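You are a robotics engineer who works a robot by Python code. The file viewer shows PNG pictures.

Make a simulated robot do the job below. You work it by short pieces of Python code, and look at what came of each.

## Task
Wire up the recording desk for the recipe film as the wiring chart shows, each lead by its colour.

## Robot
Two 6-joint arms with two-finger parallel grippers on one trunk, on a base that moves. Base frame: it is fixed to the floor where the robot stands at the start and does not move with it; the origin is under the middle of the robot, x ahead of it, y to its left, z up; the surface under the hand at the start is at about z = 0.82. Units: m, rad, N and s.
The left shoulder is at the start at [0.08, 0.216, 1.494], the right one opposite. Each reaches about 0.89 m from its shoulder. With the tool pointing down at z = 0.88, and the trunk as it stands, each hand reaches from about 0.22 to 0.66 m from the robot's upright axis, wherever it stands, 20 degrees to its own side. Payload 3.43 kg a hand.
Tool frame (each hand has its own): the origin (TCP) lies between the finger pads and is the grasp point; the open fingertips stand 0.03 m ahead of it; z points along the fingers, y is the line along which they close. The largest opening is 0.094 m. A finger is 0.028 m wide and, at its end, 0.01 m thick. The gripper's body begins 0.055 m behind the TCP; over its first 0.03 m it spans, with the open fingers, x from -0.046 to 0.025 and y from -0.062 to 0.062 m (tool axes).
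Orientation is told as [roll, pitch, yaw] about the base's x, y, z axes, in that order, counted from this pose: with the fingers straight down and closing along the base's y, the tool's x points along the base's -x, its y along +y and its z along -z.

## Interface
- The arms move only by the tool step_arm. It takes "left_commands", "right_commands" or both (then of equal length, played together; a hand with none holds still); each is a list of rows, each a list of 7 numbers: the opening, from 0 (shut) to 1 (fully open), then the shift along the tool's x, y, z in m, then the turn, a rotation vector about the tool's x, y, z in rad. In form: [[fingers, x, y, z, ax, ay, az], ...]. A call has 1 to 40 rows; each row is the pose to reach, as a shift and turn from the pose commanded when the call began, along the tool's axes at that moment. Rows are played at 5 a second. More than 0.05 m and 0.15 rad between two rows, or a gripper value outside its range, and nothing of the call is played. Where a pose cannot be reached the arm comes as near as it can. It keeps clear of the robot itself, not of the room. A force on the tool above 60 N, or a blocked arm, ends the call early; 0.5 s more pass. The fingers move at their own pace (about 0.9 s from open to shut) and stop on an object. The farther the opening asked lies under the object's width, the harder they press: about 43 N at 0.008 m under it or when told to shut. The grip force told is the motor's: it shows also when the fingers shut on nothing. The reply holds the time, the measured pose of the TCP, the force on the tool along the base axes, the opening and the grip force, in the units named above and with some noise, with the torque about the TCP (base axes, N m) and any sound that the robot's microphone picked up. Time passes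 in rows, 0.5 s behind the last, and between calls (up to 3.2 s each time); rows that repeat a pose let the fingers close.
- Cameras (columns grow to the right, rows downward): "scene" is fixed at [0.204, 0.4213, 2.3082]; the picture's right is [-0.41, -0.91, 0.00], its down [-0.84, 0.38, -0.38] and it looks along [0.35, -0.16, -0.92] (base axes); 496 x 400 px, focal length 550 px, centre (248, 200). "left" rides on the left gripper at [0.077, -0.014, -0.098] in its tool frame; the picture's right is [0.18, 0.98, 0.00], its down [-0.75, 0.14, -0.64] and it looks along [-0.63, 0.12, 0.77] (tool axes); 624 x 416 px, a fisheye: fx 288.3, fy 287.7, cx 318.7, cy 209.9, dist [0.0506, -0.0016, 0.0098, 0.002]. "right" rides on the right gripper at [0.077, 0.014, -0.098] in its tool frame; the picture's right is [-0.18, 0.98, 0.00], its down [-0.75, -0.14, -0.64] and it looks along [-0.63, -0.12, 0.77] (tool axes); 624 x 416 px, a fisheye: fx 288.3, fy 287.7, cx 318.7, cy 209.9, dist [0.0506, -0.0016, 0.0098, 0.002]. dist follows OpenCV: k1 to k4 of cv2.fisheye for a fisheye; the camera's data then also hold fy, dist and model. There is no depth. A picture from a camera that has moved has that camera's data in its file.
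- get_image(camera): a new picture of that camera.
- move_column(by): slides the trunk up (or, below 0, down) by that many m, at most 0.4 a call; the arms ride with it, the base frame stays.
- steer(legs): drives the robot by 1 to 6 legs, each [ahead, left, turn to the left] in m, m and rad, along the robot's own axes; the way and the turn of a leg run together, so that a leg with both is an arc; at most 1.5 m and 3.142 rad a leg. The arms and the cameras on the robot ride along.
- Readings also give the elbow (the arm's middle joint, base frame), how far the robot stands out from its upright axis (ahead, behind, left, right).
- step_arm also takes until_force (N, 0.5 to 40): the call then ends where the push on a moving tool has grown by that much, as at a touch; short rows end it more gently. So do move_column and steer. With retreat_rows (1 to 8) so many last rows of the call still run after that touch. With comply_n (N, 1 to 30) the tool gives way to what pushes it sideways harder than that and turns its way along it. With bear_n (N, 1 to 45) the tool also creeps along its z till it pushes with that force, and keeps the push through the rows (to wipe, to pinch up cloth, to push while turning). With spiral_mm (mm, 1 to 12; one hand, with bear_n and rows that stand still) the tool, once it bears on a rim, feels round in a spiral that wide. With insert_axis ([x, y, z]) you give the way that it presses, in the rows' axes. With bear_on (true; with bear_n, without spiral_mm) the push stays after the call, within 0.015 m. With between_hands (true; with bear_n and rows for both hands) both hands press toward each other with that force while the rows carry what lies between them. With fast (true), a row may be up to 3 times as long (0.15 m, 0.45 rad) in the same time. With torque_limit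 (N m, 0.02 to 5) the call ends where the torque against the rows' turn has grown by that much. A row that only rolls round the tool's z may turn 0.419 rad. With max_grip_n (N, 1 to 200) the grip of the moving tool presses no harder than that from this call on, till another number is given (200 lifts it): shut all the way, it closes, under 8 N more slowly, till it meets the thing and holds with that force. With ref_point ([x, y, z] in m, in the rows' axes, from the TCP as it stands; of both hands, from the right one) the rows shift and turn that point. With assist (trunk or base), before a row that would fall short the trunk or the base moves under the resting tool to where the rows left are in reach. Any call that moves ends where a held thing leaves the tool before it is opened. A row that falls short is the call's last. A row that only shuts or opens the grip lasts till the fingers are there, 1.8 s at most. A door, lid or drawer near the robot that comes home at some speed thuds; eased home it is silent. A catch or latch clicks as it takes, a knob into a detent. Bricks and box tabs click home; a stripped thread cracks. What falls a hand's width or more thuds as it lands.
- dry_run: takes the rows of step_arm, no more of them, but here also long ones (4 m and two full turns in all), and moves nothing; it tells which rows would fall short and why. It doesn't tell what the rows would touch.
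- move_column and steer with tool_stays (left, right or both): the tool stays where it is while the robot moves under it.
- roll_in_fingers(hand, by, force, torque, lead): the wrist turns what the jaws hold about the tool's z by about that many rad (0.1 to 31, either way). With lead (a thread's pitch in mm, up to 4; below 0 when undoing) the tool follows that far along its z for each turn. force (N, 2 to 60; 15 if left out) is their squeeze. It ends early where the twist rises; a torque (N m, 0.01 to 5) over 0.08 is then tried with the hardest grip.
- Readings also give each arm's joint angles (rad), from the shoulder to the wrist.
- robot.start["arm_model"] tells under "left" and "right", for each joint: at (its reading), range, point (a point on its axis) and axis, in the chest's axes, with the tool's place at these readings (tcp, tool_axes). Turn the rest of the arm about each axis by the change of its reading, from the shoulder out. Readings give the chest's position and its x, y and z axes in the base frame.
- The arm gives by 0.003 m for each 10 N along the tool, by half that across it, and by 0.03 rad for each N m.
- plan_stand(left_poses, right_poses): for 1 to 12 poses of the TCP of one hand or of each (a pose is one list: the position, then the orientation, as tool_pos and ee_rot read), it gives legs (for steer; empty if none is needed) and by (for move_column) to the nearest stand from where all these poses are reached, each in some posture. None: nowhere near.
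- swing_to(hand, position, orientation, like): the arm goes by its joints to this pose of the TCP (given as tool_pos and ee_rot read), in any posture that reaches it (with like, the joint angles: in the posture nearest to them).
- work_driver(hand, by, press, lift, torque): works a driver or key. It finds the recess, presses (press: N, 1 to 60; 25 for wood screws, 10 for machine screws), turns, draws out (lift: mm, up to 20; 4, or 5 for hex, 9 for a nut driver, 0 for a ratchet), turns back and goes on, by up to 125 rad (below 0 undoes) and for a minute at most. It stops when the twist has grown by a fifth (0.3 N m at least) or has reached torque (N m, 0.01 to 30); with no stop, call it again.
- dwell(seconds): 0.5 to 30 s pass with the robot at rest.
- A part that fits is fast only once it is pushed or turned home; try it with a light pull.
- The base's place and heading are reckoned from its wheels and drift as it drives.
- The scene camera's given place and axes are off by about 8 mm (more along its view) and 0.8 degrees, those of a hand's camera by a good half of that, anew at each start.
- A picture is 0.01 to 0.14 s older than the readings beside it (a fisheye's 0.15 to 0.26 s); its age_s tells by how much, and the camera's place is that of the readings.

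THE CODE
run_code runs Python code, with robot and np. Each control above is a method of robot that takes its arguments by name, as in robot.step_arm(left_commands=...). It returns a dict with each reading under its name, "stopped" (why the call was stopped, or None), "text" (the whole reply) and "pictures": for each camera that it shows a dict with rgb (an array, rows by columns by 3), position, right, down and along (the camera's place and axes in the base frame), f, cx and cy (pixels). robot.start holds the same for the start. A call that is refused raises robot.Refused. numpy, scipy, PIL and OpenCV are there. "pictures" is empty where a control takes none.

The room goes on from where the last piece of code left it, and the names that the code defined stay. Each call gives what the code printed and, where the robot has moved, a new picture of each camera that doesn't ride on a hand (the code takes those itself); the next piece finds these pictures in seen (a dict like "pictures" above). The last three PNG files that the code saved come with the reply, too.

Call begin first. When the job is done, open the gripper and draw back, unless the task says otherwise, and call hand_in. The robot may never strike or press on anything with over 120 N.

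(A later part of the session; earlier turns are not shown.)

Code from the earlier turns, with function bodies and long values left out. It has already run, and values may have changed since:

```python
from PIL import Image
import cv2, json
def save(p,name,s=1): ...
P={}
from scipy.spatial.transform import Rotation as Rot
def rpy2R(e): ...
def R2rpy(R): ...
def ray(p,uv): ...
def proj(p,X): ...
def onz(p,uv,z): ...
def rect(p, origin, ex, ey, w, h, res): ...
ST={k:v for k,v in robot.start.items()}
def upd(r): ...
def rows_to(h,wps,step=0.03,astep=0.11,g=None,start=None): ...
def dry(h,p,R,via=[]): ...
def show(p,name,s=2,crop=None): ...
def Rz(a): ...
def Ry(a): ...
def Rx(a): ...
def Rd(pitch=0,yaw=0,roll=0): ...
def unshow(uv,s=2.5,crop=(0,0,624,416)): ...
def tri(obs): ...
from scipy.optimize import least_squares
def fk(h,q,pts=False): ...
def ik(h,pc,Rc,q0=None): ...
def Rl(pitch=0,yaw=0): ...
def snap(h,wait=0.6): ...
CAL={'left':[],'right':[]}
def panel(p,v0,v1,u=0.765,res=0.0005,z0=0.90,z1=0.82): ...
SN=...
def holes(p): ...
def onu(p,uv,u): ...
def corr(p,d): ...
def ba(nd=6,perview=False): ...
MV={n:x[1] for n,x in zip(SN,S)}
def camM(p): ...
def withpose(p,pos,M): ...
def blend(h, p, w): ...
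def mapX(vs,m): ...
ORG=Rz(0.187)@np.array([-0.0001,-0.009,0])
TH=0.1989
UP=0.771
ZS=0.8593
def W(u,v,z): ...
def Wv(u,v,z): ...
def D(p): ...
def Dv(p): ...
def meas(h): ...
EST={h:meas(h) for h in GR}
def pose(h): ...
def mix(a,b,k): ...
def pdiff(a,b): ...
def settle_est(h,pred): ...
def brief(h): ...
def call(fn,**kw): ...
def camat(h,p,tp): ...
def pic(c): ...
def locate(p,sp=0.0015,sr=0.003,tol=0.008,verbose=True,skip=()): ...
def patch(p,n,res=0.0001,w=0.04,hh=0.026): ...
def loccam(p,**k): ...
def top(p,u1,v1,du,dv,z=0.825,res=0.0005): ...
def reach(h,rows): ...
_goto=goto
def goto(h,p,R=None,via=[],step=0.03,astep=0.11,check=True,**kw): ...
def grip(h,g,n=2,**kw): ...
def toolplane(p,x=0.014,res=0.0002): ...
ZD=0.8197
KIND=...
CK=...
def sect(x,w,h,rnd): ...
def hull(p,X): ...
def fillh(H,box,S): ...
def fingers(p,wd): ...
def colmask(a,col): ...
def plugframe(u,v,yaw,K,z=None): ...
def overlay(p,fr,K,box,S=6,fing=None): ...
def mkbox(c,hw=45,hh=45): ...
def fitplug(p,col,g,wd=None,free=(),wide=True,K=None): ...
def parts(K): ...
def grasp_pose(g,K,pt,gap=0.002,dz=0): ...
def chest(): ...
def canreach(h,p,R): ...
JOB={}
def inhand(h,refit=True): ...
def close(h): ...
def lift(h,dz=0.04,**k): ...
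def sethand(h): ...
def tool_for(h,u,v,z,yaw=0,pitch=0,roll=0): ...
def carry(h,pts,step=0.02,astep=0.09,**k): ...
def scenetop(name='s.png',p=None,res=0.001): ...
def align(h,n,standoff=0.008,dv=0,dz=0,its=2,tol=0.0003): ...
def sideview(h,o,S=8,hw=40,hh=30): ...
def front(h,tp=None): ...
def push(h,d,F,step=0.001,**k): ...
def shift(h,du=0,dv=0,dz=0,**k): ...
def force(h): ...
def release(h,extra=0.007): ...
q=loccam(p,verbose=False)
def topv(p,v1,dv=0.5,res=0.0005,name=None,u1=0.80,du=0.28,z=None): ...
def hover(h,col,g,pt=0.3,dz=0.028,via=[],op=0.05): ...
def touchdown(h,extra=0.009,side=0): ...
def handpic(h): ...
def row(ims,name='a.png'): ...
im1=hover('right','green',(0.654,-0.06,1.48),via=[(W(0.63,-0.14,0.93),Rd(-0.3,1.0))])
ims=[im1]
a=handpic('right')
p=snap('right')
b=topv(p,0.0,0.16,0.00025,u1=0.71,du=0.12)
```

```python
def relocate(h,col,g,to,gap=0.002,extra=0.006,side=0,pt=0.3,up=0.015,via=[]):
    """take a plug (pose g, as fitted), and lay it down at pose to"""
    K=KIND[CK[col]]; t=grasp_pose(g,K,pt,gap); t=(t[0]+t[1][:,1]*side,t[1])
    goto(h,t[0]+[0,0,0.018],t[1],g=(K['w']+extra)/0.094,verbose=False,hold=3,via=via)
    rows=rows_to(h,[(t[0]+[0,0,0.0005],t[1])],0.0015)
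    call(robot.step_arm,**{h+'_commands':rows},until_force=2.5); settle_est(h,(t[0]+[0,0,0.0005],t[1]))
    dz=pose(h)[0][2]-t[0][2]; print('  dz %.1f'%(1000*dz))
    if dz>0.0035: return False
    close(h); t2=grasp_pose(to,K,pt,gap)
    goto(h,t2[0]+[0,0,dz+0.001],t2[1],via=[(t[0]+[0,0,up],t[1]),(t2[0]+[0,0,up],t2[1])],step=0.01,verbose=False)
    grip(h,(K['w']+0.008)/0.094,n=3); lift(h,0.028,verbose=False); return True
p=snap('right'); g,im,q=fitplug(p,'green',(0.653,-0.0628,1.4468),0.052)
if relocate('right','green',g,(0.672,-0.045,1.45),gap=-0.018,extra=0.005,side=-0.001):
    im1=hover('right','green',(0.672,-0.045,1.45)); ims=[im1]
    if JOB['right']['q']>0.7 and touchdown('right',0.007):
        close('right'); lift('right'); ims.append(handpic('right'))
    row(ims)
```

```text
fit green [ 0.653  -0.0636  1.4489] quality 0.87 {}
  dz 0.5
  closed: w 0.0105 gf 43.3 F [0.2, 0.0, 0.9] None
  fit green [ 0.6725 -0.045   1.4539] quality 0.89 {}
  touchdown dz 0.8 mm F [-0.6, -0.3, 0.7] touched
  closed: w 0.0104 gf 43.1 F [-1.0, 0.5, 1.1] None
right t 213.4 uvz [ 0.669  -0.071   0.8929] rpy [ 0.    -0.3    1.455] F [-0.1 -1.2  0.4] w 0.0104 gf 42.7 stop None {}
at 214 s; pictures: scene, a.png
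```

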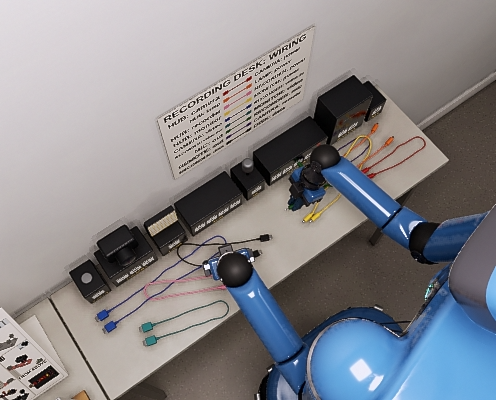

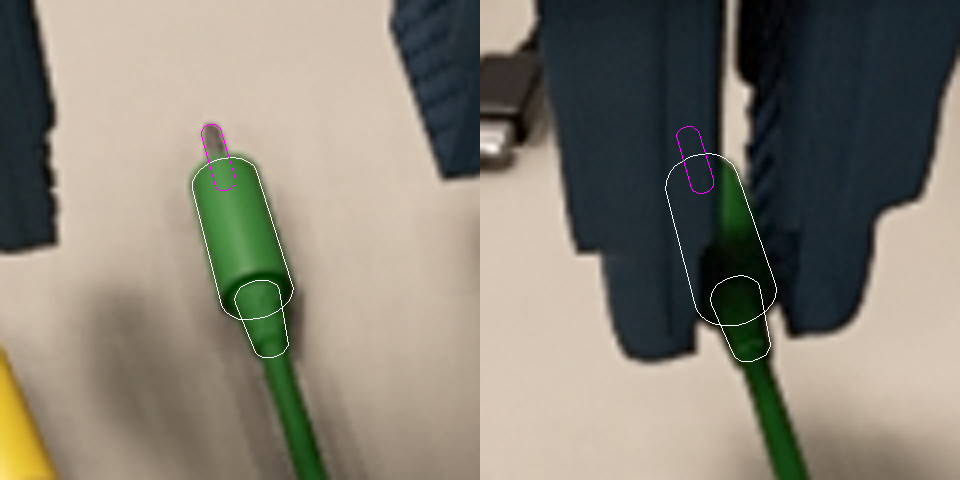

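```python
def seen_gap(h,n=None):
    p=snap(h,0.5); tp,k=locate(p,verbose=False); f=front(h,tp); JOB[h]['pic']=p
    if n: print('  seen: gap %.1f side %.1f up %.1f (%d holes)'%(1000*(UP-f[0]),1000*(f[1]-MV[n]),1000*(f[2]-ZS),k),'F',Dv(ST[h+'_ft_force']).round(1))
    return UP-f[0],tp,k
def align(h,n,standoff=0.006,dv=0,dz=0,its=3,tol=0.00035):
    K=JOB[h]['K']; t=tool_for(h,UP-K['pin']-standoff,MV[n]+dv,ZS+dz)
    for i in range(its+1):
        p=snap(h,0.5); tp,k=locate(p,verbose=False); JOB[h]['pic']=p
        if k>0: EST[h]=tp if i==0 else mix(EST[h],tp,0.65)
        e=pdiff(tp,t); print('  align',k,'holes, err',e)
        if k==0 or i==its or (np.abs(e[1:3]).max()<tol*1000 and np.abs(e[3:]).max()<5): break
        _goto(h,*t,verbose=False,hold=1); EST[h]=t
def enter(h,n,F=5):
    K=JOB[h]['K']; d=UP-front(h)[0]-0.002
    push(h,d,F); heard=ST.get('heard'); g,tp,k=seen_gap(h,n)
    JOB[h]['snap']=heard
    if k: EST[h]=tp
    return g<K['pin']-0.0022
def seat(h,n,F=18):
    g=UP-front(h)[0]
    push(h,g+0.004,F); heard=ST.get('heard') or JOB[h].get('snap'); g,tp,k=seen_gap(h,n); JOB[h]['snap']=heard
    Fu=Dv(ST[h+'_ft_force'])[0]
    if Fu<-3: shift(h,(Fu+1.5)*0.0004)
    print('  heard',heard,'F now',force(h))
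    return bool(heard) and g<0.0015
DONE={'rec_mic':'green'}
def plugin(h,n,**k):
    align(h,n,**k)
    if not enter(h,n): print('NOT ENTERED'); return False
    if not seat(h,n): print('NOT SEATED'); return False
    release(h); DONE[n]=JOB[h]['col']; print('DONE',n,DONE[n]); return True
def pre(h,n,s=0.006): return (UP-JOB[h]['K']['pin']-s,MV[n],ZS,0)
goto('left',W(0.62,0.40,0.98),Rd(-0.45,0),verbose=False)
carry('right',[(0.67,0.02,0.87,1.2),(0.68,0.10,0.87,0.7)])
a=scenetop(None)
carry('right',[(0.71,0.02,0.865,0.1),(0.735,MV['mic'],ZS,0),pre('right','mic')])
ok=plugin('right','mic')
if ok: goto('right',W(0.63,-0.15,0.97),Rd(-0.35),g=1.0,verbose=False); p=snap('right'); topv(loccam(p,verbose=False),0.1,0.5,name='b.png')
Image.fromarray(a).save('a.png')
```

```text
right t 218.2 uvz [0.6609 0.0848 0.8992] rpy [-0.001 -0.297  0.699] F [0.8 0.1 0.4] w 0.0104 gf 42.9 stop None {}
right t 220.6 uvz [ 0.728  -0.0072  0.8866] rpy [ 0.    -0.306 -0.003] F [-0.9  0.1 -0.4] w 0.0104 gf 43.4 stop None {}
  align 10 holes, err [ 0.7 -1.6  0.6 -1.5 -3.9 -2.7]
  align 10 holes, err [ 0.3  0.6 -1.   3.2 -0.4 -2.6]
  align 10 holes, err [ 0.3  0.4 -0.5  3.2  0.6  6.3]
  align 10 holes, err [-0.8  0.6  0.2 -4.3  3.7 -2.4]
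  push: gap 10.4 mm F [-0.8 -1.1  0.8] M [-0.05 -0.01 -0.02] stopped []
  seen: gap 10.4 side -0.1 up 0.0 (10 holes) F [ 0.9 -0.4  1. ]
  push: gap -4.0 mm F [-11.9  -1.    2.4] M [-0.03  0.2  -0.01] ran through []
  seen: gap 3.3 side -0.0 up 0.2 (6 holes) F [-12.6  -1.1   3.2]
  heard None F now [-2.7 -2.4  1.9]
NOT SEATED
at 232 s; pictures: scene, a.png
```

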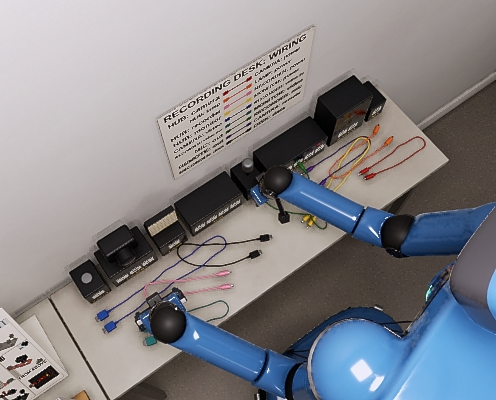

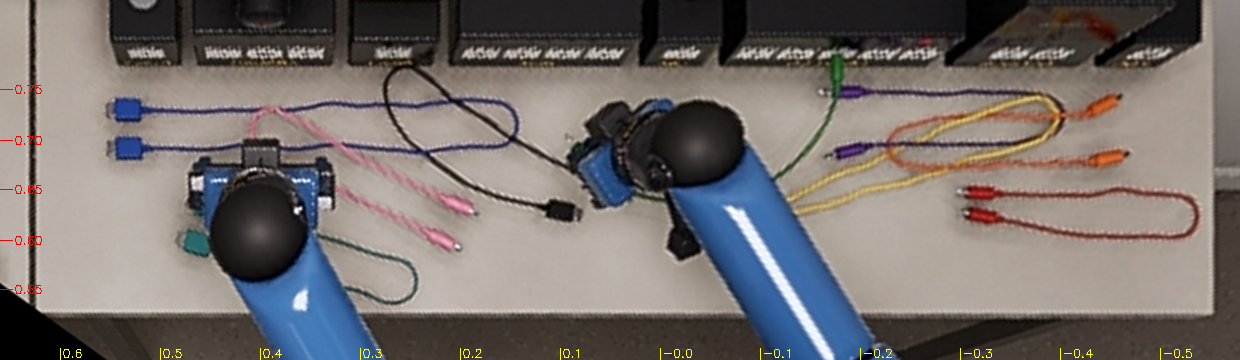

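```python
def seat(h,n,F=22):
    g,tp,k=seen_gap(h)
    if k: EST[h]=tp
    push(h,g+0.013,F); heard=ST.get('heard') or JOB[h].get('snap'); g,tp,k=seen_gap(h,n); JOB[h]['snap']=heard
    for i in range(3):
        Fu=force(h)[0]
        if Fu<-3: shift(h,(Fu+1.0)*0.00045)
        else: break
    if k: EST[h]=mix(tp,meas(h),0.3)
    print('  heard',heard,'F now',Fu)
    return bool(heard) and g<0.0015
ok=seat('right','mic')
if ok:
    release('right'); DONE['mic']='green'
    goto('right',W(0.63,-0.15,0.97),Rd(-0.35),g=1.0,verbose=False); p=snap('right'); topv(loccam(p,verbose=False),0.1,0.5,name='b.png')
```

```text
push: gap -1.1 mm F [-6.5 -0.9  3.1] M [0.02 0.06 0.03] stopped ['heard: snap']
  seen: gap -0.9 side -0.0 up -0.3 (10 holes) F [-7.2 -1.7  4.9]
  heard snap F now -1.0
  released F [-1.1, 0.0, -1.1] None None
at 246 s; pictures: scene, b.png
```

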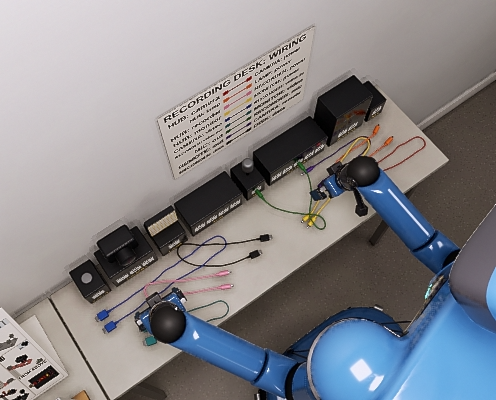

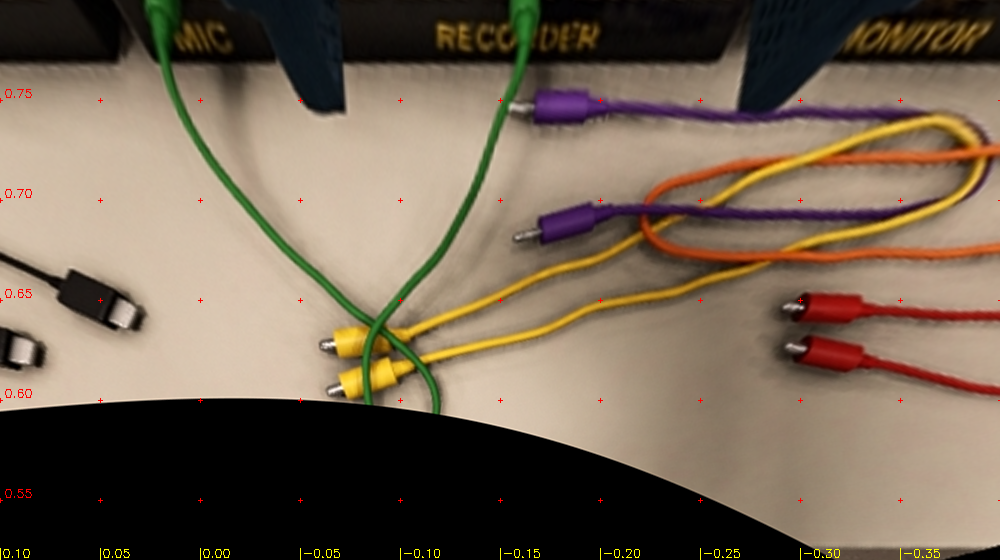

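```python
FE=[(MV[n],ZS+0.0145,0.040,0.016) for n in SN]
FE+=[(v,ZS-0.027,w_,0.015) for v,w_ in [(MV['remote'],0.055),(MV['cam_video'],0.07),(MV['lamp'],0.048),(0.1296,0.04),(MV['mic'],0.035),(MV['rec_mic']+0.021,0.042),(MV['rec_mic']-0.021,0.042),(-0.3456,0.072),(MV['disk'],0.04)]]
RS=0.0003
def gpatch(p,f,m=0.0):
    nw=int(round((f[2]+2*m)/RS))//2*2+1; nh=int(round((f[3]+2*m)/RS))//2*2+1
    a=rect(p,W(UP,f[0]+(nw-1)/2*RS,f[1]+(nh-1)/2*RS),Wv(0,-1,0),[0,0,-1],(nw+.5)*RS,(nh+.5)*RS,RS)
    return cv2.GaussianBlur(a.astype(np.float32).mean(2),(0,0),1.5)
def visible(p,f,wd):
    X=np.array([W(UP,f[0]+a*f[2]/2,f[1]+b*f[3]/2) for a in np.linspace(-1,1,7) for b in(-1,0,1)]); uv=proj(p,X)
    if uv[:,0].min()<8 or uv[:,0].max()>616 or uv[:,1].min()<4 or uv[:,1].max()>412: return 0
    if np.hypot(uv[:,0]-318,uv[:,1]-210).max()>300: return 0
    tp,tR=p['tcp']; c=tR.T@(p['position']-tp); d=(X-p['position'])@tR
    for x in(0.025,0.0):
        t=(x-c[0])/np.minimum(d[:,0],-1e-6); y=c[1]+t*d[:,1]; z=c[2]+t*d[:,2]
        if ((z<-0.047)&(np.abs(y)<0.07)).any(): return 0
    for F in fingers(p,wd):
        H=hull(p,F)
        if max(cv2.pointPolygonTest(H,(float(a),float(b)),True) for a,b in uv)>-2: return 0
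    c=proj(p,[W(UP,f[0],f[1]),W(UP,f[0]+0.001,f[1]),W(UP,f[0],f[1]+0.001)])
    return min(np.linalg.norm(c[1]-c[0]),np.linalg.norm(c[2]-c[0]))
TPL=[]
for f in FE:
    L=sorted([(visible(p,f,0.094),i,h) for h in CAL for i,p in enumerate(CAL[h])],reverse=True)[:3]
    T=[gpatch(CAL[h][i],f) for s_,i,h in L if s_>0.6*L[0][0]]
    TPL.append(np.mean([(t-t.mean())/t.std() for t in T],0).astype(np.float32))
def matches(p,wd,m=0.004,thr=0.85,minres=0.55):
    out=[]
    for f,T in zip(FE,TPL):
        s_=visible(p,f,wd)
        if s_<minres: continue
        c=cv2.matchTemplate(gpatch(p,f,m),T,cv2.TM_CCOEFF_NORMED); _,mx,_,(x,y)=cv2.minMaxLoc(c)
        if mx<thr or x in(0,c.shape[1]-1) or y in(0,c.shape[0]-1): continue
        sx=x+0.5*(c[y,x-1]-c[y,x+1])/(c[y,x-1]-2*mx+c[y,x+1])-(c.shape[1]-1)/2
        sy=y+0.5*(c[y-1,x]-c[y+1,x])/(c[y-1,x]-2*mx+c[y+1,x])-(c.shape[0]-1)/2
        out.append((W(UP,f[0],f[1]),proj(p,W(UP,f[0]-sx*RS,f[1]-sy*RS))[0]))
    return out
locate_holes=locate
def locate(p,sp=0.0015,sr=0.003,verbose=True,m=0.004,wd=None):
    h=p['h']; t0=p['tcp']; wd=p.get('wd',ST[h+'_width']) if wd is None else wd
    def tp(x): return t0[0]+x[:3],Rot.from_rotvec(x[3:]).as_matrix()@t0[1]
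    x=np.zeros(6); n=0
    for it in range(3 if m>0.005 else 2):
        q=camat(h,p,tp(x)); q['tcp']=tp(x); ob=matches(q,wd,m if it==0 else 0.003,0.8 if it==0 else 0.87)
        if len(ob)<2: break
        Xs=np.array([a for a,b in ob]); uv=np.array([b for a,b in ob]); n=len(ob)
        def f(x): return np.r_[((proj(camat(h,p,tp(x)),Xs)-uv)/0.15).ravel(),x[:3]/sp,x[3:]/sr]
        s=least_squares(f,x,x_scale=0.001,loss='soft_l1',f_scale=2); x=s.x
    if verbose: print('  located by',n,'labels; res px',(0.15*s.fun[:-6].std()).round(2) if n else None,'shift',pdiff(tp(x),t0))
    return tp(x),n
for h in CAL:
    for p in CAL[h][::2]:
        q=dict(p); t=(p['tcp'][0]+np.array([0.001,-0.001,0.001]),p['tcp'][1]); q=camat(h,q,t); q['tcp']=t
        t2,n=locate(q,verbose=False,wd=0.094); print(h,n,pdiff(t2,p['tcp']))
q=JOB['right']['pic']; a,n=locate(q,wd=0.0105); b,k=locate_holes(q); print(pdiff(a,b))
```

```text
left 9 [-0.3 -0.   0.1 -0.2 -0.7 -0.1]
left 4 [-0.2 -0.   0.1 -0.2 -0.3 -0.8]
left 5 [-0.1 -0.1  0.   0.5  0.1  0.8]
left 7 [-0.2 -0.2  0.   0.3 -0.3  0.9]
left 3 [-0.2 -0.2  0.2  0.3  0.4  0.4]
left 6 [-0.2 -0.   0.1  0.3 -0.1 -0.1]
left 4 [-0.2 -0.1  0.1  0.1  0.1  0.2]
right 9 [-0.1 -0.6  0.1  0.4  0.5  0.6]
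right 7 [ 0.2 -0.6 -0.   0.9  0.9  1.7]
right 3 [-0.1 -0.5  0.2  0.5  0.2  0.7]
right 10 [-0.2 -0.5  0.1  0.1  0.3  0. ]
right 5 [-0.2 -0.4  0.1 -0.1  0.8 -0.1]
right 6 [-0.2 -0.3  0.2  0.1 -0.3 -0.1]
right 4 [-0.4 -0.3  0.2 -0.4  0.7 -0.7]
  located by 10 labels; res px 0.07 shift [ 0.   0.1  0.2 -1.4  9.9  0.2]
  located by ['hub_cam', 'hub_lamp', 'hub_rec', 'hub_mon', 'rec_power', 'rec_vin', 'rec_vout', 'rec_disk', 'mon_power', 'mon_video'] res px 0.16 shift [-0.1  0.1 -0.2 -1.5  0.   0.5]
[ 0.1  0.   0.3  0.1  9.9 -0.3]
at 246 s; pictures: none, as the robot has not moved
```

```python
def pick(h,col,g,via=[],extra=0.008,pt=0.3,side=0,name='a.png',qmin=0.7):
    im1=hover(h,col,g,pt=pt,via=via); ims=[im1]; ok=False
    if JOB[h]['q']>qmin and touchdown(h,extra,side):
        close(h); lift(h,verbose=False); ok=abs(ST[h+'_width']-JOB[h]['K']['w'])<0.002
    ims.append(handpic(h)); 
    if name: row([cv2.resize(i,None,fx=0.7,fy=0.7,interpolation=cv2.INTER_AREA) for i in ims],name)
    print('picked' if ok else 'NOT PICKED',ST[h+'_width']); return ok
goto('right',W(0.62,-0.32,0.98),Rd(-0.45),verbose=False)
ok=pick('left','pink',(0.6285,0.196,-1.97),via=[(W(0.63,0.28,0.91),Rd(-0.35,-1.0))])
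```

```text
fit pink [ 0.6292  0.1955 -1.9831] quality 0.95 {}
  touchdown dz 0.8 mm F [0.3, -0.5, 0.8] touched
  closed: w 0.0113 gf 43.2 F [0.1, -0.5, 0.3] None
picked 0.0113
at 260 s; pictures: scene, a.png
```

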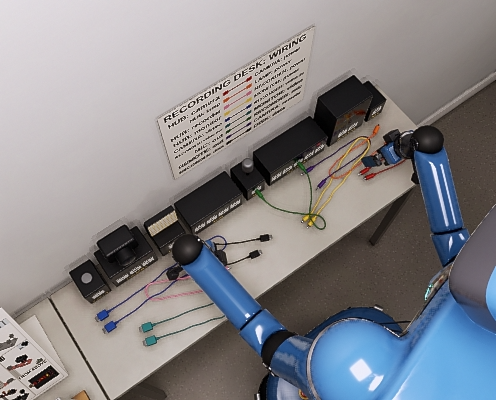

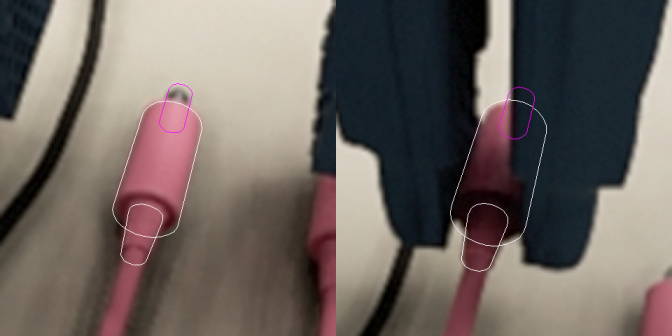

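```python
J=JOB['left']; t=grasp_pose(J['g'],J['K'],J['pt'])
KIND['barrel'].update(w=0.012,h=0.012,L=0.0255,pin=0.0095)
g2,im,q=fitplug(J['hov'],'pink',J['g'],0.05,wide=False)
o,Rp=plugframe(*J['g'],J['K']); o2,_=plugframe(*g2,J['K']); d=Rp.T@(o2-o); print(d)
J['hand']=(t[1].T@(o+Rp[:,0]*d[0]-t[0]),t[1].T@Rp)
carry('left',[(0.66,0.15,0.868,-1.0),(0.72,0.115,0.863,-0.1),(0.74,MV['hub_rec'],ZS,0),pre('left','hub_rec')])
align('left','hub_rec')
t=(W(0.675,-0.04,0.905),Rd(-0.6,1.35)); print(canreach('right',*t))
goto('right',*t,via=[(W(0.64,-0.2,0.95),Rd(-0.55,1.0))],verbose=False)
Image.fromarray(sideview('left','right',S=6)).save('a.png')
```

```text
fit pink [ 0.6291  0.1952 -1.9871] quality 1.00 {}
[0.0002 0.     0.    ]
left t 265.1 uvz [0.7312 0.1106 0.8868] rpy [-0.001 -0.298 -0.003] F [ 0.3 -0.2  0.2] w 0.0113 gf 43.0 stop None {}
  align 6 holes, err [-0.6 -0.6  0.9 -1.   1.3 -4.8]
  align 6 holes, err [-0.1 -0.8  0.1 -1.   1.3  3.4]
  align 6 holes, err [ 0.   0.3 -0.6  6.1 -2.3  3.5]
  align 6 holes, err [-0.4 -0.2 -0.1 -1.6  1.4  3.7]
0.59
at 274 s; pictures: scene, a.png
```

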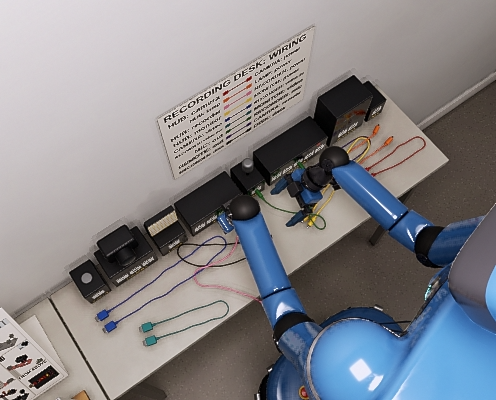

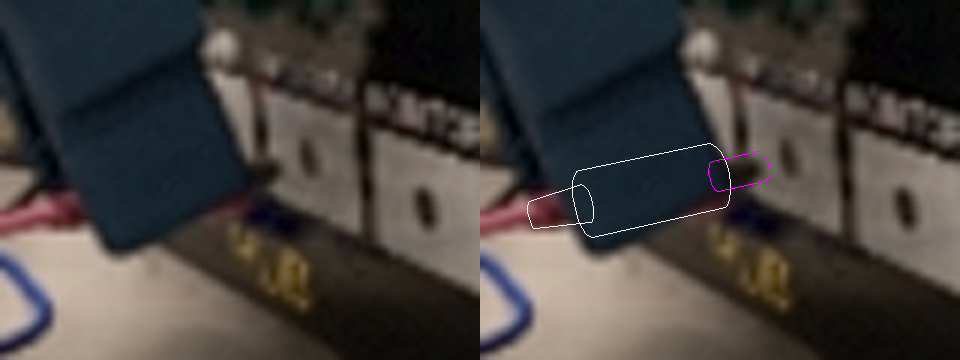

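```python
def finish(h,n):
    if not enter(h,n): print('NOT ENTERED'); return False
    if not seat(h,n): print('NOT SEATED'); return False
    release(h); DONE[n]=JOB[h]['col']; print('DONE',n,DONE[n]); return True
goto('right',W(0.62,-0.25,0.98),Rd(-0.45,0.3),verbose=False)
ok=finish('left','hub_rec')
if ok:
    goto('left',W(0.58,0.2,0.99),Rd(-0.3),g=1.0,verbose=False); p=snap('left'); topv(loccam(p,verbose=False),0.48,0.55,name='b.png',du=0.31)
```

```text
push: gap 9.4 mm F [-0.  -0.7  0. ] M [-0.01  0.   -0.01] stopped []
  seen: gap 9.4 side 0.2 up 0.2 (6 holes) F [0.2 0.1 0.3]
NOT ENTERED
at 279 s; pictures: scene
```

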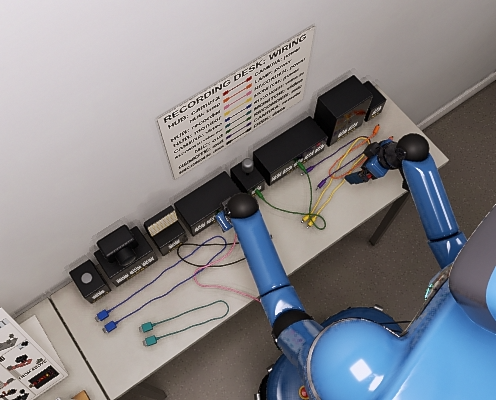

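```python
for i in range(4):
    shift('left',0.0015,hold=1); g,tp,k=seen_gap('left','hub_rec')
    if Dv(ST['left_ft_force'])[0]<-9: break
```

```text
seen: gap 8.6 side 0.2 up 0.2 (6 holes) F [-1.4 -1.3  1.1]
  seen: gap 8.0 side 0.2 up 0.2 (6 holes) F [-3.1 -0.6  0.2]
  seen: gap 7.3 side 0.2 up 0.2 (6 holes) F [-4.   0.1  0. ]
  seen: gap 6.8 side 0.2 up 0.2 (6 holes) F [-4.2 -1.6  1.9]
at 283 s; pictures: scene
```

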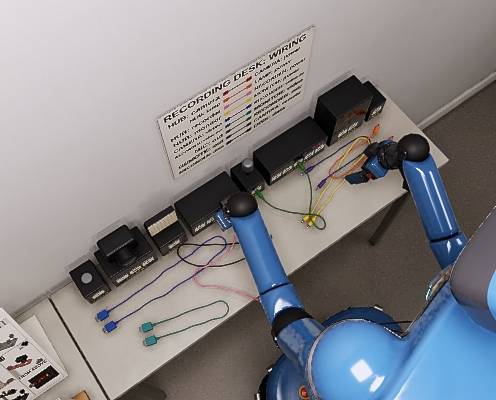

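```python
ok=seat('left','hub_rec')
if ok:
    release('left'); DONE['hub_rec']='pink'
    goto('left',W(0.58,0.2,0.99),Rd(-0.3),g=1.0,verbose=False); p=snap('left'); topv(loccam(p,verbose=False),0.48,0.55,name='b.png',du=0.31)
```

```text
push: gap -0.9 mm F [-4.8  0.8  0.6] M [0.02 0.11 0.04] stopped ['heard: snap']
  seen: gap 0.0 side 0.1 up -0.1 (5 holes) F [-5.7  0.1  1.4]
  heard snap F now -0.2
  released F [-0.3, -0.1, 0.0] None None
at 296 s; pictures: scene, b.png
```

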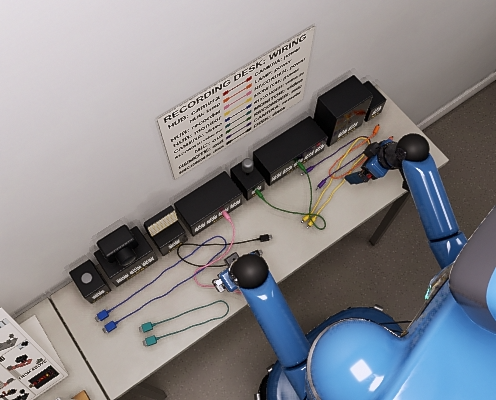

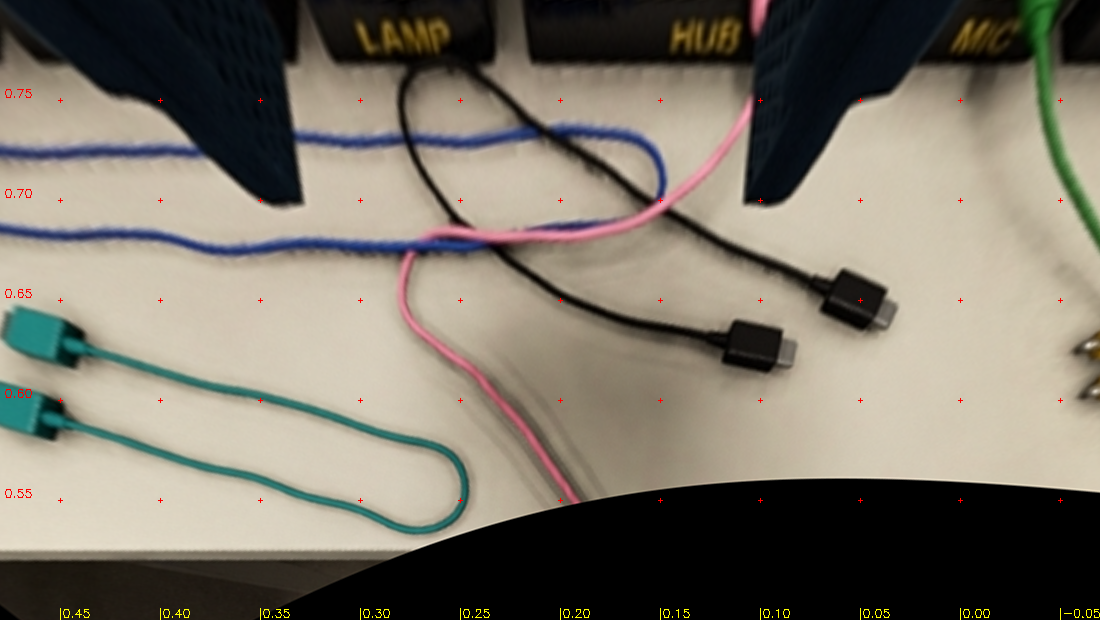

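```python
goto('left',W(0.56,0.40,0.95),Rd(-0.45,-1.5),verbose=False)
p=snap('left'); show(p,'a.png',1.6,crop=(100,0,524,260)); scenetop('b.png')
```

```text
Traceback (most recent call last):
  File "code42", line 2, in <module>
    goto('left',W(0.56,0.40,0.95),Rd(-0.45,-1.5),verbose=False)
    ~~~~^^^^^^^^^^^^^^^^^^^^^^^^^^^^^^^^^^^^^^^^^^^^^^^^^^^^^^^
  File "code19", line 11, in goto
    if not ok: raise RuntimeError(t)
               ^^^^^^^^^^^^^^^^^^^^^
RuntimeError: left hand would fall short: row 13, 14 (row 13: joint 5 at its end (1 is at the shoulder); short by 0.007 m and 0.052 rad; the last pose is in reach with the trunk moved by 0.05 m; with assist the robot looks for a place from which the rows are in reach)
at 296 s; pictures: scene
```

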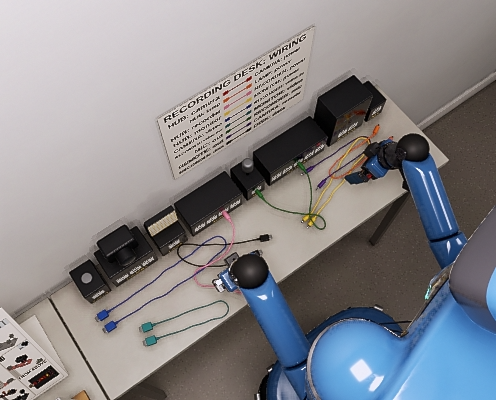

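```python
goto('left',W(0.58,0.36,0.91),Rd(-0.4,-1.45),via=[(W(0.6,0.33,0.93),Rd(-0.4,-0.7))],verbose=False)
p=snap('left'); P['e1']=p; show(p,'a.png',1.6,crop=(100,0,524,260)); scenetop('b.png')
```

```text
at 300 s; pictures: scene, a.png, b.png
```

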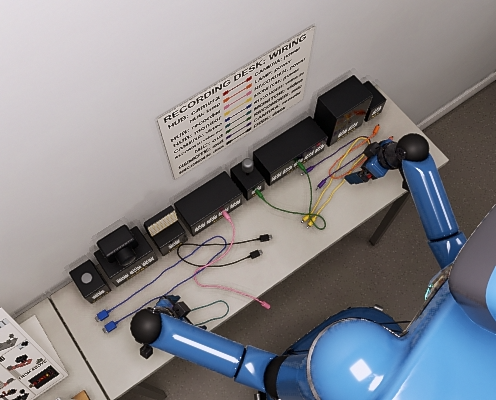

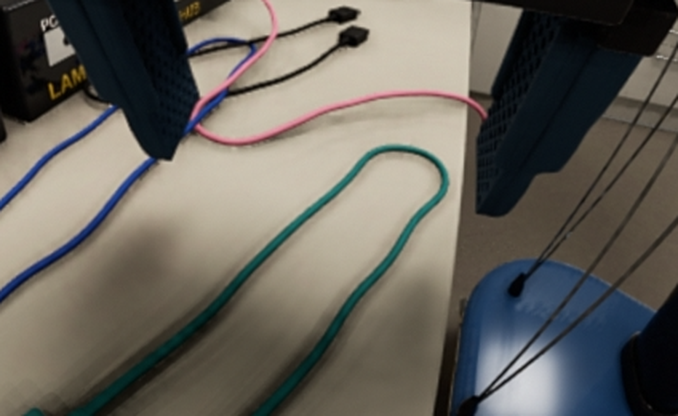

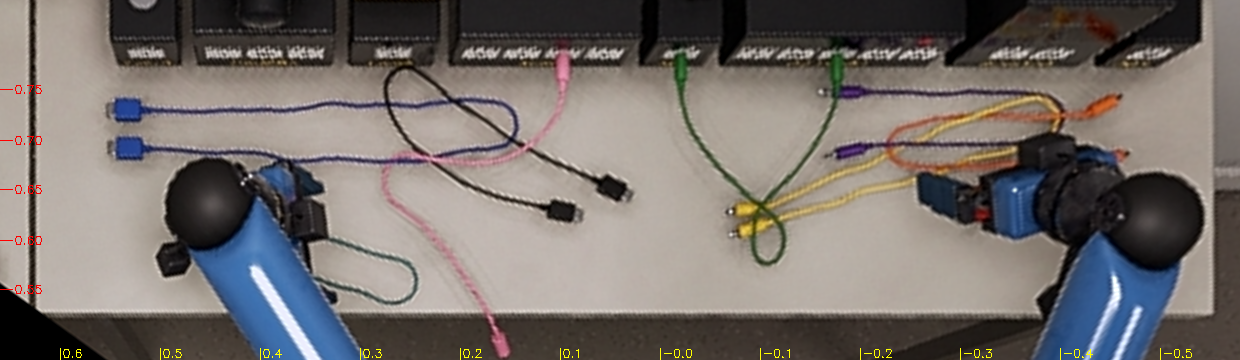

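```python
def tippose(u,v,z,yaw,pt=0.15):
    """tool pose whose fingertip middle is at u,v with the lowest corner at z"""
    R=Rd(-pt,yaw); return W(u,v,z+0.014*np.sin(pt))-R[:,2]*0.03,R
t=tippose(0.555,0.19,ZD+0.04,0.7,0.2); print(canreach('left',*t))
goto('left',*t,via=[(W(0.59,0.30,0.93),Rd(-0.4,-0.3))],g=0.5,verbose=False)
p=snap('left'); P['e2']=p; show(p,'a.png',1.6,crop=(150,0,500,260))
def curve(p,col,box=None):
    m=colmask(np.asarray(p['rgb']),col)>0.5
    ys,xs=np.nonzero(m); return np.stack([xs,ys],1)
def stereo_cable(ps,col,u0,u1,v0,v1,z0=0.81,z1=0.87,res=0.0015):
    G=np.stack(np.meshgrid(np.arange(u0,u1,res),np.arange(v0,v1,res),np.arange(z0,z1,res),indexing='ij'),-1).reshape(-1,3)
    X=ORG+G@Rz(TH).T; ok=np.ones(len(G),bool)
    for p in ps:
        m=colmask(np.asarray(p['rgb']),col); uv=np.round(proj(p,X)).astype(int)
        ins=(uv[:,0]>=0)&(uv[:,0]<624)&(uv[:,1]>=0)&(uv[:,1]<416); val=np.zeros(len(G)); val[ins]=m[uv[ins,1],uv[ins,0]]
        ok&=val>0.4
    return G[ok]
G=stereo_cable([P['e1'],P['e2']],'pink',0.50,0.66,0.12,0.30)
for u in np.arange(0.51,0.66,0.015):
    s_=G[np.abs(G[:,0]-u)<0.002]
    if len(s_): print(s_.mean(0),s_.std(0).round(4),len(s_))
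```

```text
0.41
[0.5114 0.1663 0.8102] [0.0007 0.0016 0.0005] 8
[0.5254 0.1761 0.8215] [0.0012 0.002  0.0022] 56
[0.5405 0.187  0.8279] [0.0013 0.0019 0.0013] 30
[0.5554 0.1979 0.8323] [0.0012 0.0018 0.0012] 25
[0.5705 0.2088 0.8344] [0.0013 0.0016 0.0012] 22
[0.5854 0.2193 0.8341] [0.0013 0.0017 0.0013] 27
[0.6006 0.2325 0.8322] [0.0013 0.0018 0.0013] 27
[0.6156 0.2469 0.8296] [0.0012 0.0027 0.0019] 48
[0.6306 0.264  0.8249] [0.0012 0.0024 0.0018] 53
[0.6453 0.2773 0.8218] [0.0012 0.0013 0.0011] 19
[0.659  0.2805 0.8212] [0.     0.0012 0.0007] 6
at 305 s; pictures: scene, a.png
```

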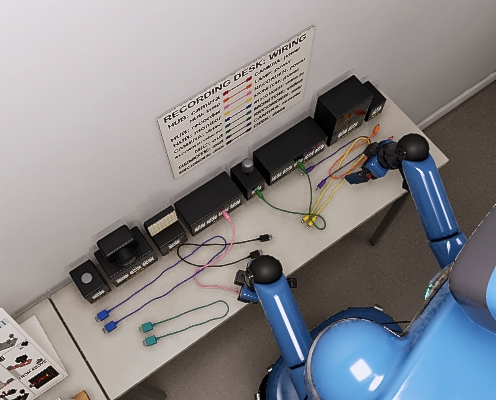

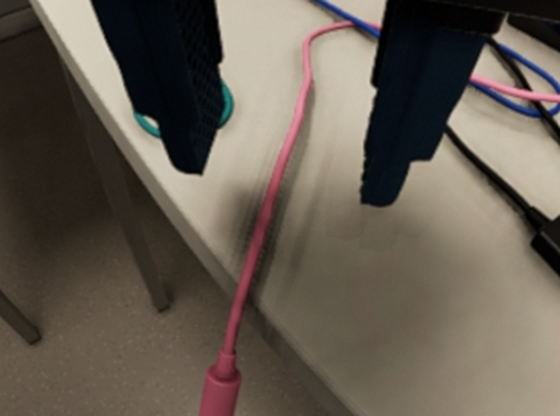

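```python
h='left'
goto(h,*tippose(0.555,0.198,ZD+0.025,0.63,0.2),g=0.022/0.094,verbose=False,hold=2)
goto(h,*tippose(0.555,0.198,ZD+0.003,0.63,0.2),step=0.003,until_force=3,verbose=False)
grip(h,0.0,n=6,max_grip_n=20); brief(h)
goto(h,*tippose(0.585,0.215,ZD+0.06,1.0,0.15),via=[tippose(0.56,0.2,ZD+0.06,0.63,0.15)],step=0.01,verbose=False)
goto(h,*tippose(0.585,0.21,ZD+0.03,1.55,0.15),step=0.01,astep=0.06,verbose=False)
goto(h,*tippose(0.585,0.215,ZD+0.002,1.55,0.15),step=0.005,until_force=3)
grip(h,0.02/0.094,n=4,max_grip_n=200); lift(h,0.04,verbose=False)
goto(h,W(0.58,0.26,0.98),Rd(-0.35),g=1.0,verbose=False); p=snap('left'); topv(loccam(p,verbose=False),0.58,0.6,name='b.png',du=0.29)
```

```text
left t 310.3 uvz [0.5513 0.194  0.8549] rpy [ 0.002 -0.202  0.633] F [-0.6  0.1  0.4] w 0.0032 gf 21.1 stop None {}
left t 317.3 uvz [0.5862 0.2098 0.8526] rpy [ 0.001 -0.149  1.55 ] F [ 0.2 -0.5  0.2] w 0.0032 gf 21.6 stop None {}
at 324 s; pictures: scene, b.png
```

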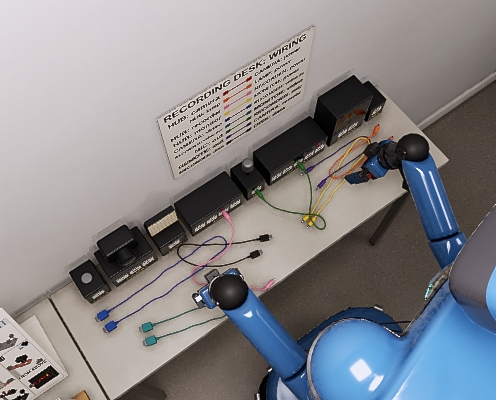

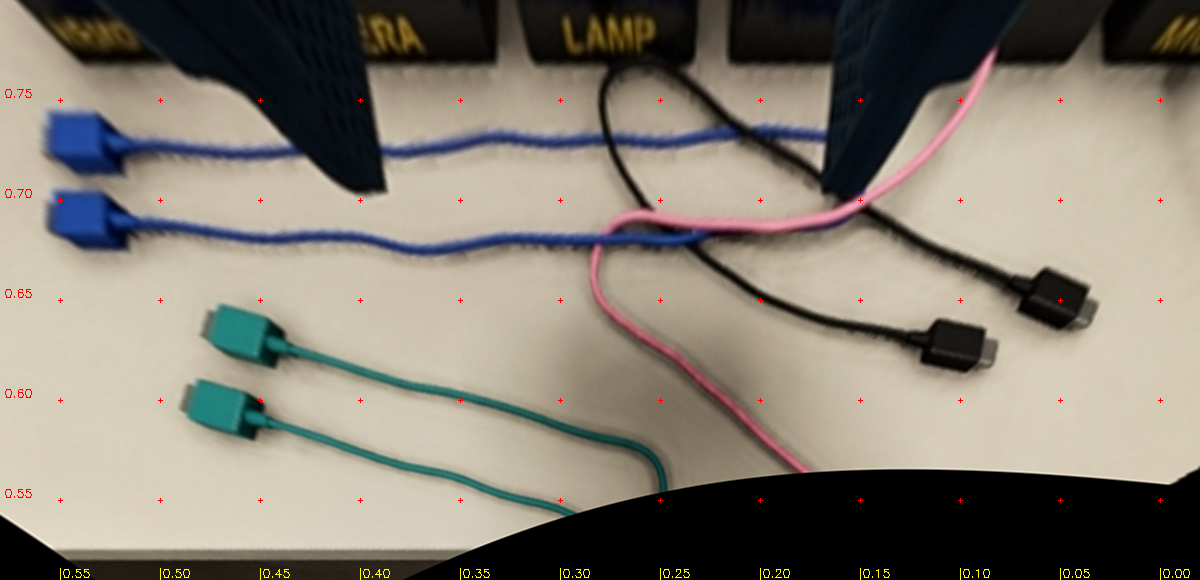

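```python
goto('left',W(0.62,0.42,0.97),Rd(-0.4,0.0),verbose=False)
scenetop('b.png')
def reachtab(h,p,R):
    c,A=chest(); out=[]
    for dz in(0.05,0,-0.05,-0.1):
        q,e,mg=ik(h,A.T@(p-c-[0,0,dz]),A.T@R,ST[h+'_joint angles']); out.append((dz,round(float(mg),2) if e<5e-4 else None))
    return out
for dz in(0,0.03): print(reachtab('right',*grasp_pose((0.55,0.115,-1.75),KIND['barrel'],0.3,dz=dz)))
for dz in(0,0.03): print(reachtab('left',*grasp_pose((0.688,0.546,1.57),KIND['hdmi'],0.3,dz=dz)))
print(reachtab('left',W(0.75,-0.117,0.887),Rd(-0.3)))
```

```text
[(0.05, None), (0, 0.34), (-0.05, 0.19), (-0.1, 0.03)]
[(0.05, 0.33), (0, 0.27), (-0.05, 0.1), (-0.1, None)]
[(0.05, 0.57), (0, 0.74), (-0.05, 0.56), (-0.1, 0.41)]
[(0.05, 0.8), (0, 0.63), (-0.05, 0.47), (-0.1, 0.32)]
[(0.05, None), (0, 0.64), (-0.05, 0.68), (-0.1, 0.52)]
at 326 s; pictures: scene, b.png
```

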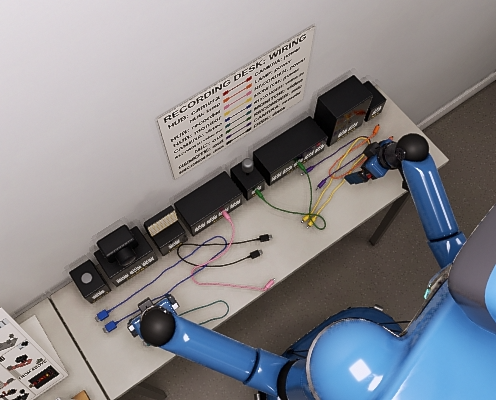

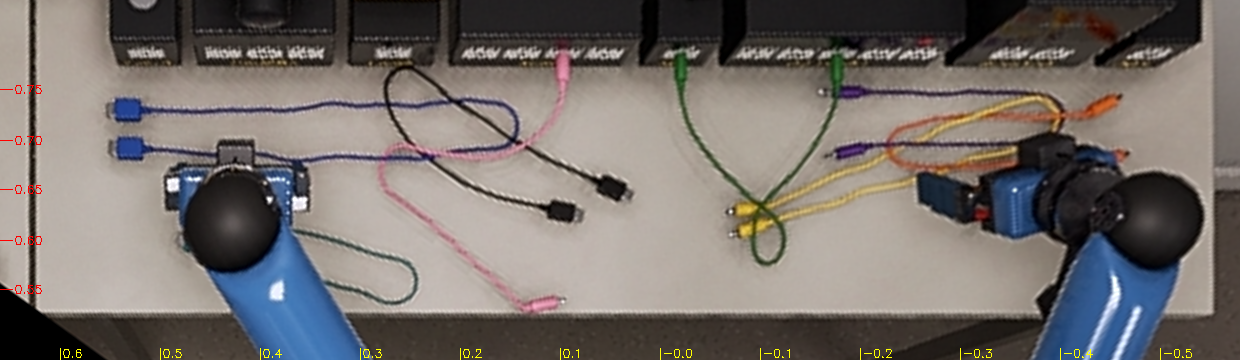

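```python
goto('left',W(0.62,0.50,0.95),Rd(-0.4,0.6),verbose=False)
ok=pick('right','pink',(0.537,0.10,-1.3),via=[(W(0.58,-0.05,0.95),Rd(-0.4,-0.3)),(W(0.55,0.10,0.90),Rd(-0.3,-1.2))],name='a.png')
if ok:
    carry('right',[(0.57,0.08,0.865,-1.3)])
    ok=pick('left','blue',(0.689,0.546,1.57),via=[(W(0.67,0.51,0.90),Rd(-0.3,1.5))],name='b.png')
```

```text
fit pink [ 0.5382  0.1099 -1.3824] quality 1.00 {}
  fit pink [ 0.5385  0.11   -1.382 ] quality 1.00 {}
  touchdown dz -0.4 mm F [-1.0, -0.7, 1.2] touched
  closed: w 0.0112 gf 43.1 F [0.0, -0.3, 1.6] None
picked 0.0112
right t 342.6 uvz [0.5633 0.1019 0.8917] rpy [-0.001 -0.305 -1.3  ] F [-0.6  0.2  0.3] w 0.0112 gf 43.1 stop None {}
  fit blue [0.6896 0.5479 1.5175] quality 0.62 {}
NOT PICKED 0.0496
at 346 s; pictures: scene, a.png, b.png
```

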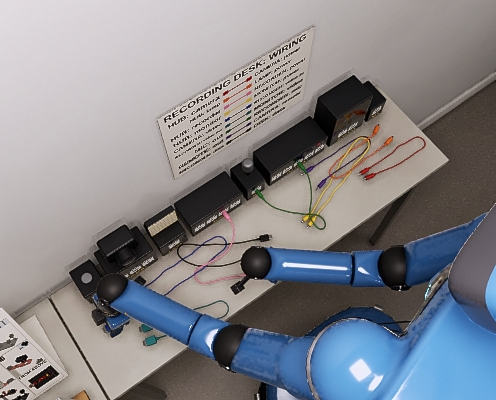

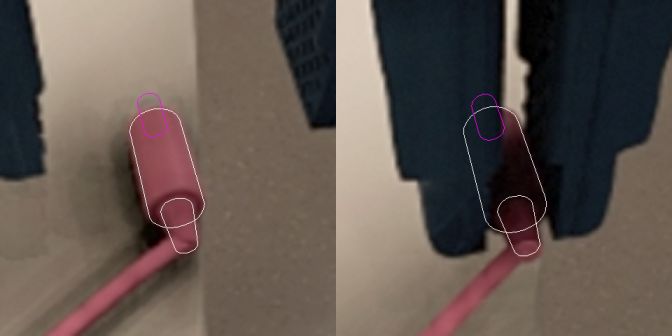

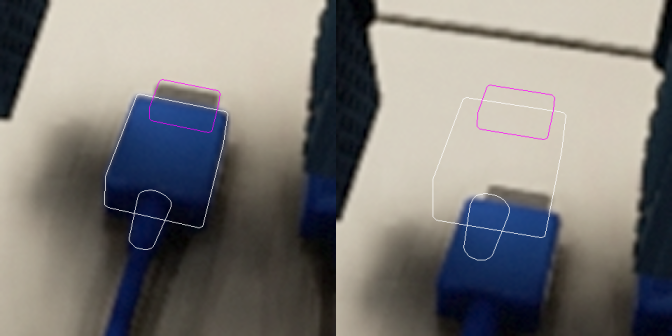

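```python
def colmask(a,col):
    a=a.astype(np.float32)+1; lum=a.mean(2)
    if col=='black': return np.clip((60-lum)/25,0,1)
    hsv=cv2.cvtColor(np.clip(a/255,0,1),cv2.COLOR_RGB2HSV); Hh,Sa=hsv[...,0],hsv[...,1]
    h0,dh,s0=dict(red=(0,14,.55),orange=(20,13,.58),pink=(348,22,.27),yellow=(46,14,.55),green=(112,40,.42),purple=(285,40,.33),blue=(222,35,.33),teal=(172,35,.38))[col]
    d=np.abs((Hh-h0+180)%360-180)
    return np.clip((dh+5-d)/10,0,1)*np.clip((Sa-s0+0.1)/0.2,0,1)*np.clip((lum-3)/5,0,1)
J=JOB['left']; g2,im,q=fitplug(J['hov'],'blue',J['g'],0.05,wide=False)
g3,im2,q2=fitplug(J['hov'],'blue',J['g'],0.05,wide=False,free=('L','w','h'))
row([im,im2,overlay(J['hov'],None,None,mkbox(proj(J['hov'],plugframe(*g2,J['K'])[0])[0]-[0,10],30,30),8)])
```

```text
fit blue [0.6895 0.5474 1.5311] quality 0.92 {}
  fit blue [0.6895 0.5479 1.5355] quality 0.83 {'L': np.float64(0.0258), 'w': np.float64(0.0201), 'h': np.float64(0.0098)}
at 346 s; pictures: a.png
```

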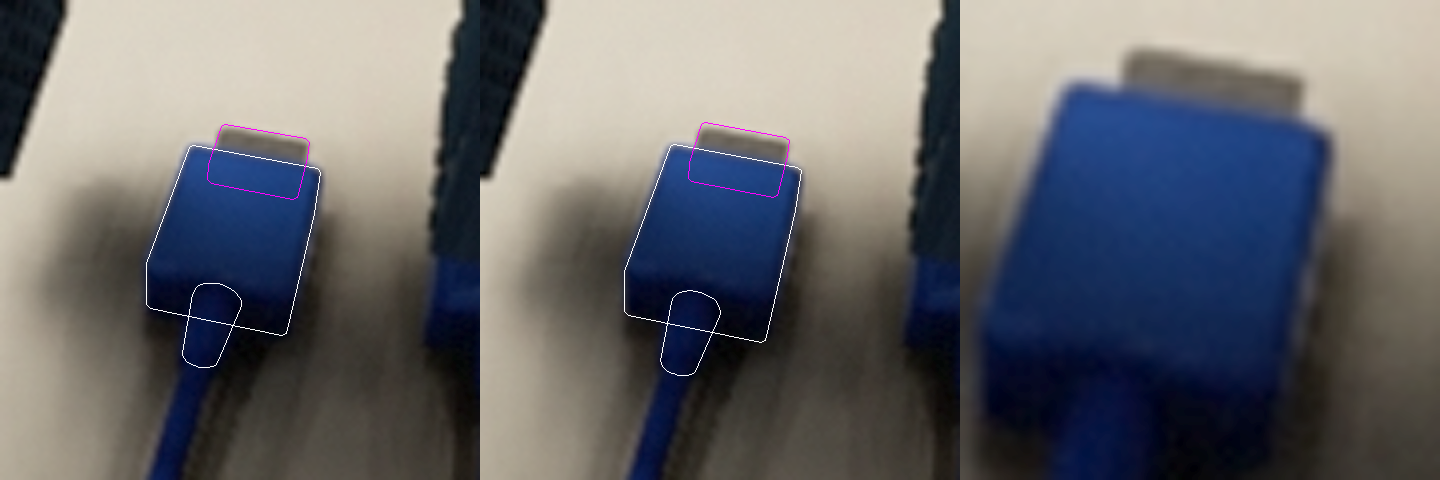

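```python
J['g']=g2; sethand('left')
if touchdown('left',0.006):
    close('left'); lift('left',verbose=False); a=handpic('left')
    carry('left',[(0.66,0.50,0.90,1.1),(0.66,0.40,1.0,0.4,-0.3),(0.68,0.33,1.12,0.1,-0.55)])
    b=scenetop(None); Image.fromarray(b).save('b.png')
    p=snap('right'); row([cv2.resize(a,None,fx=0.7,fy=0.7)])
```

```text
touchdown dz 0.3 mm F [0.1, 0.3, 0.3] touched
  closed: w 0.02 gf 43.1 F [-0.4, -0.5, 0.3] None
left t 358.8 uvz [0.6444 0.3257 1.1318] rpy [-0.002 -0.848  0.099] F [ 0.4 -0.3  0.4] w 0.02 gf 42.2 stop None {}
at 359 s; pictures: scene, b.png, a.png
```

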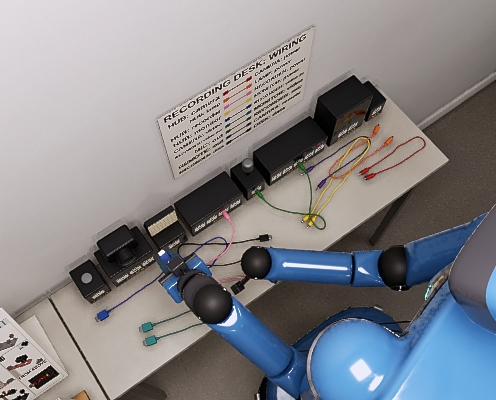

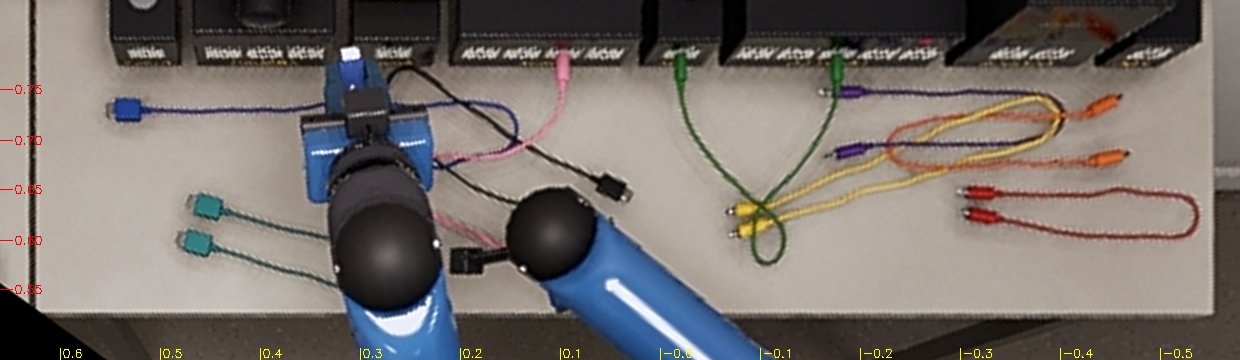

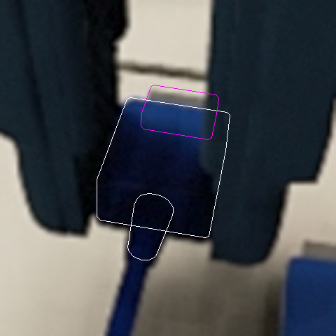

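```python
carry('left',[(0.68,0.33,1.17,0.1,-0.6)])
carry('right',[(0.60,0.02,0.88,-0.8),(0.64,-0.04,0.885,0.1)],step=0.012)
p=snap('right'); show(p,'a.png',2,crop=(250,0,624,280)); scenetop('b.png')
```

```text
left t 360.3 uvz [0.6447 0.3256 1.1812] rpy [ 0.006 -0.9    0.091] F [-0.6  0.1  0.3] w 0.02 gf 43.2 stop None {}
right t 364.2 uvz [ 0.6159 -0.0431  0.9121] rpy [-0.009 -0.303  0.1  ] F [0.1 0.3 0.2] w 0.0112 gf 43.2 stop None {}
at 365 s; pictures: scene, a.png, b.png
```

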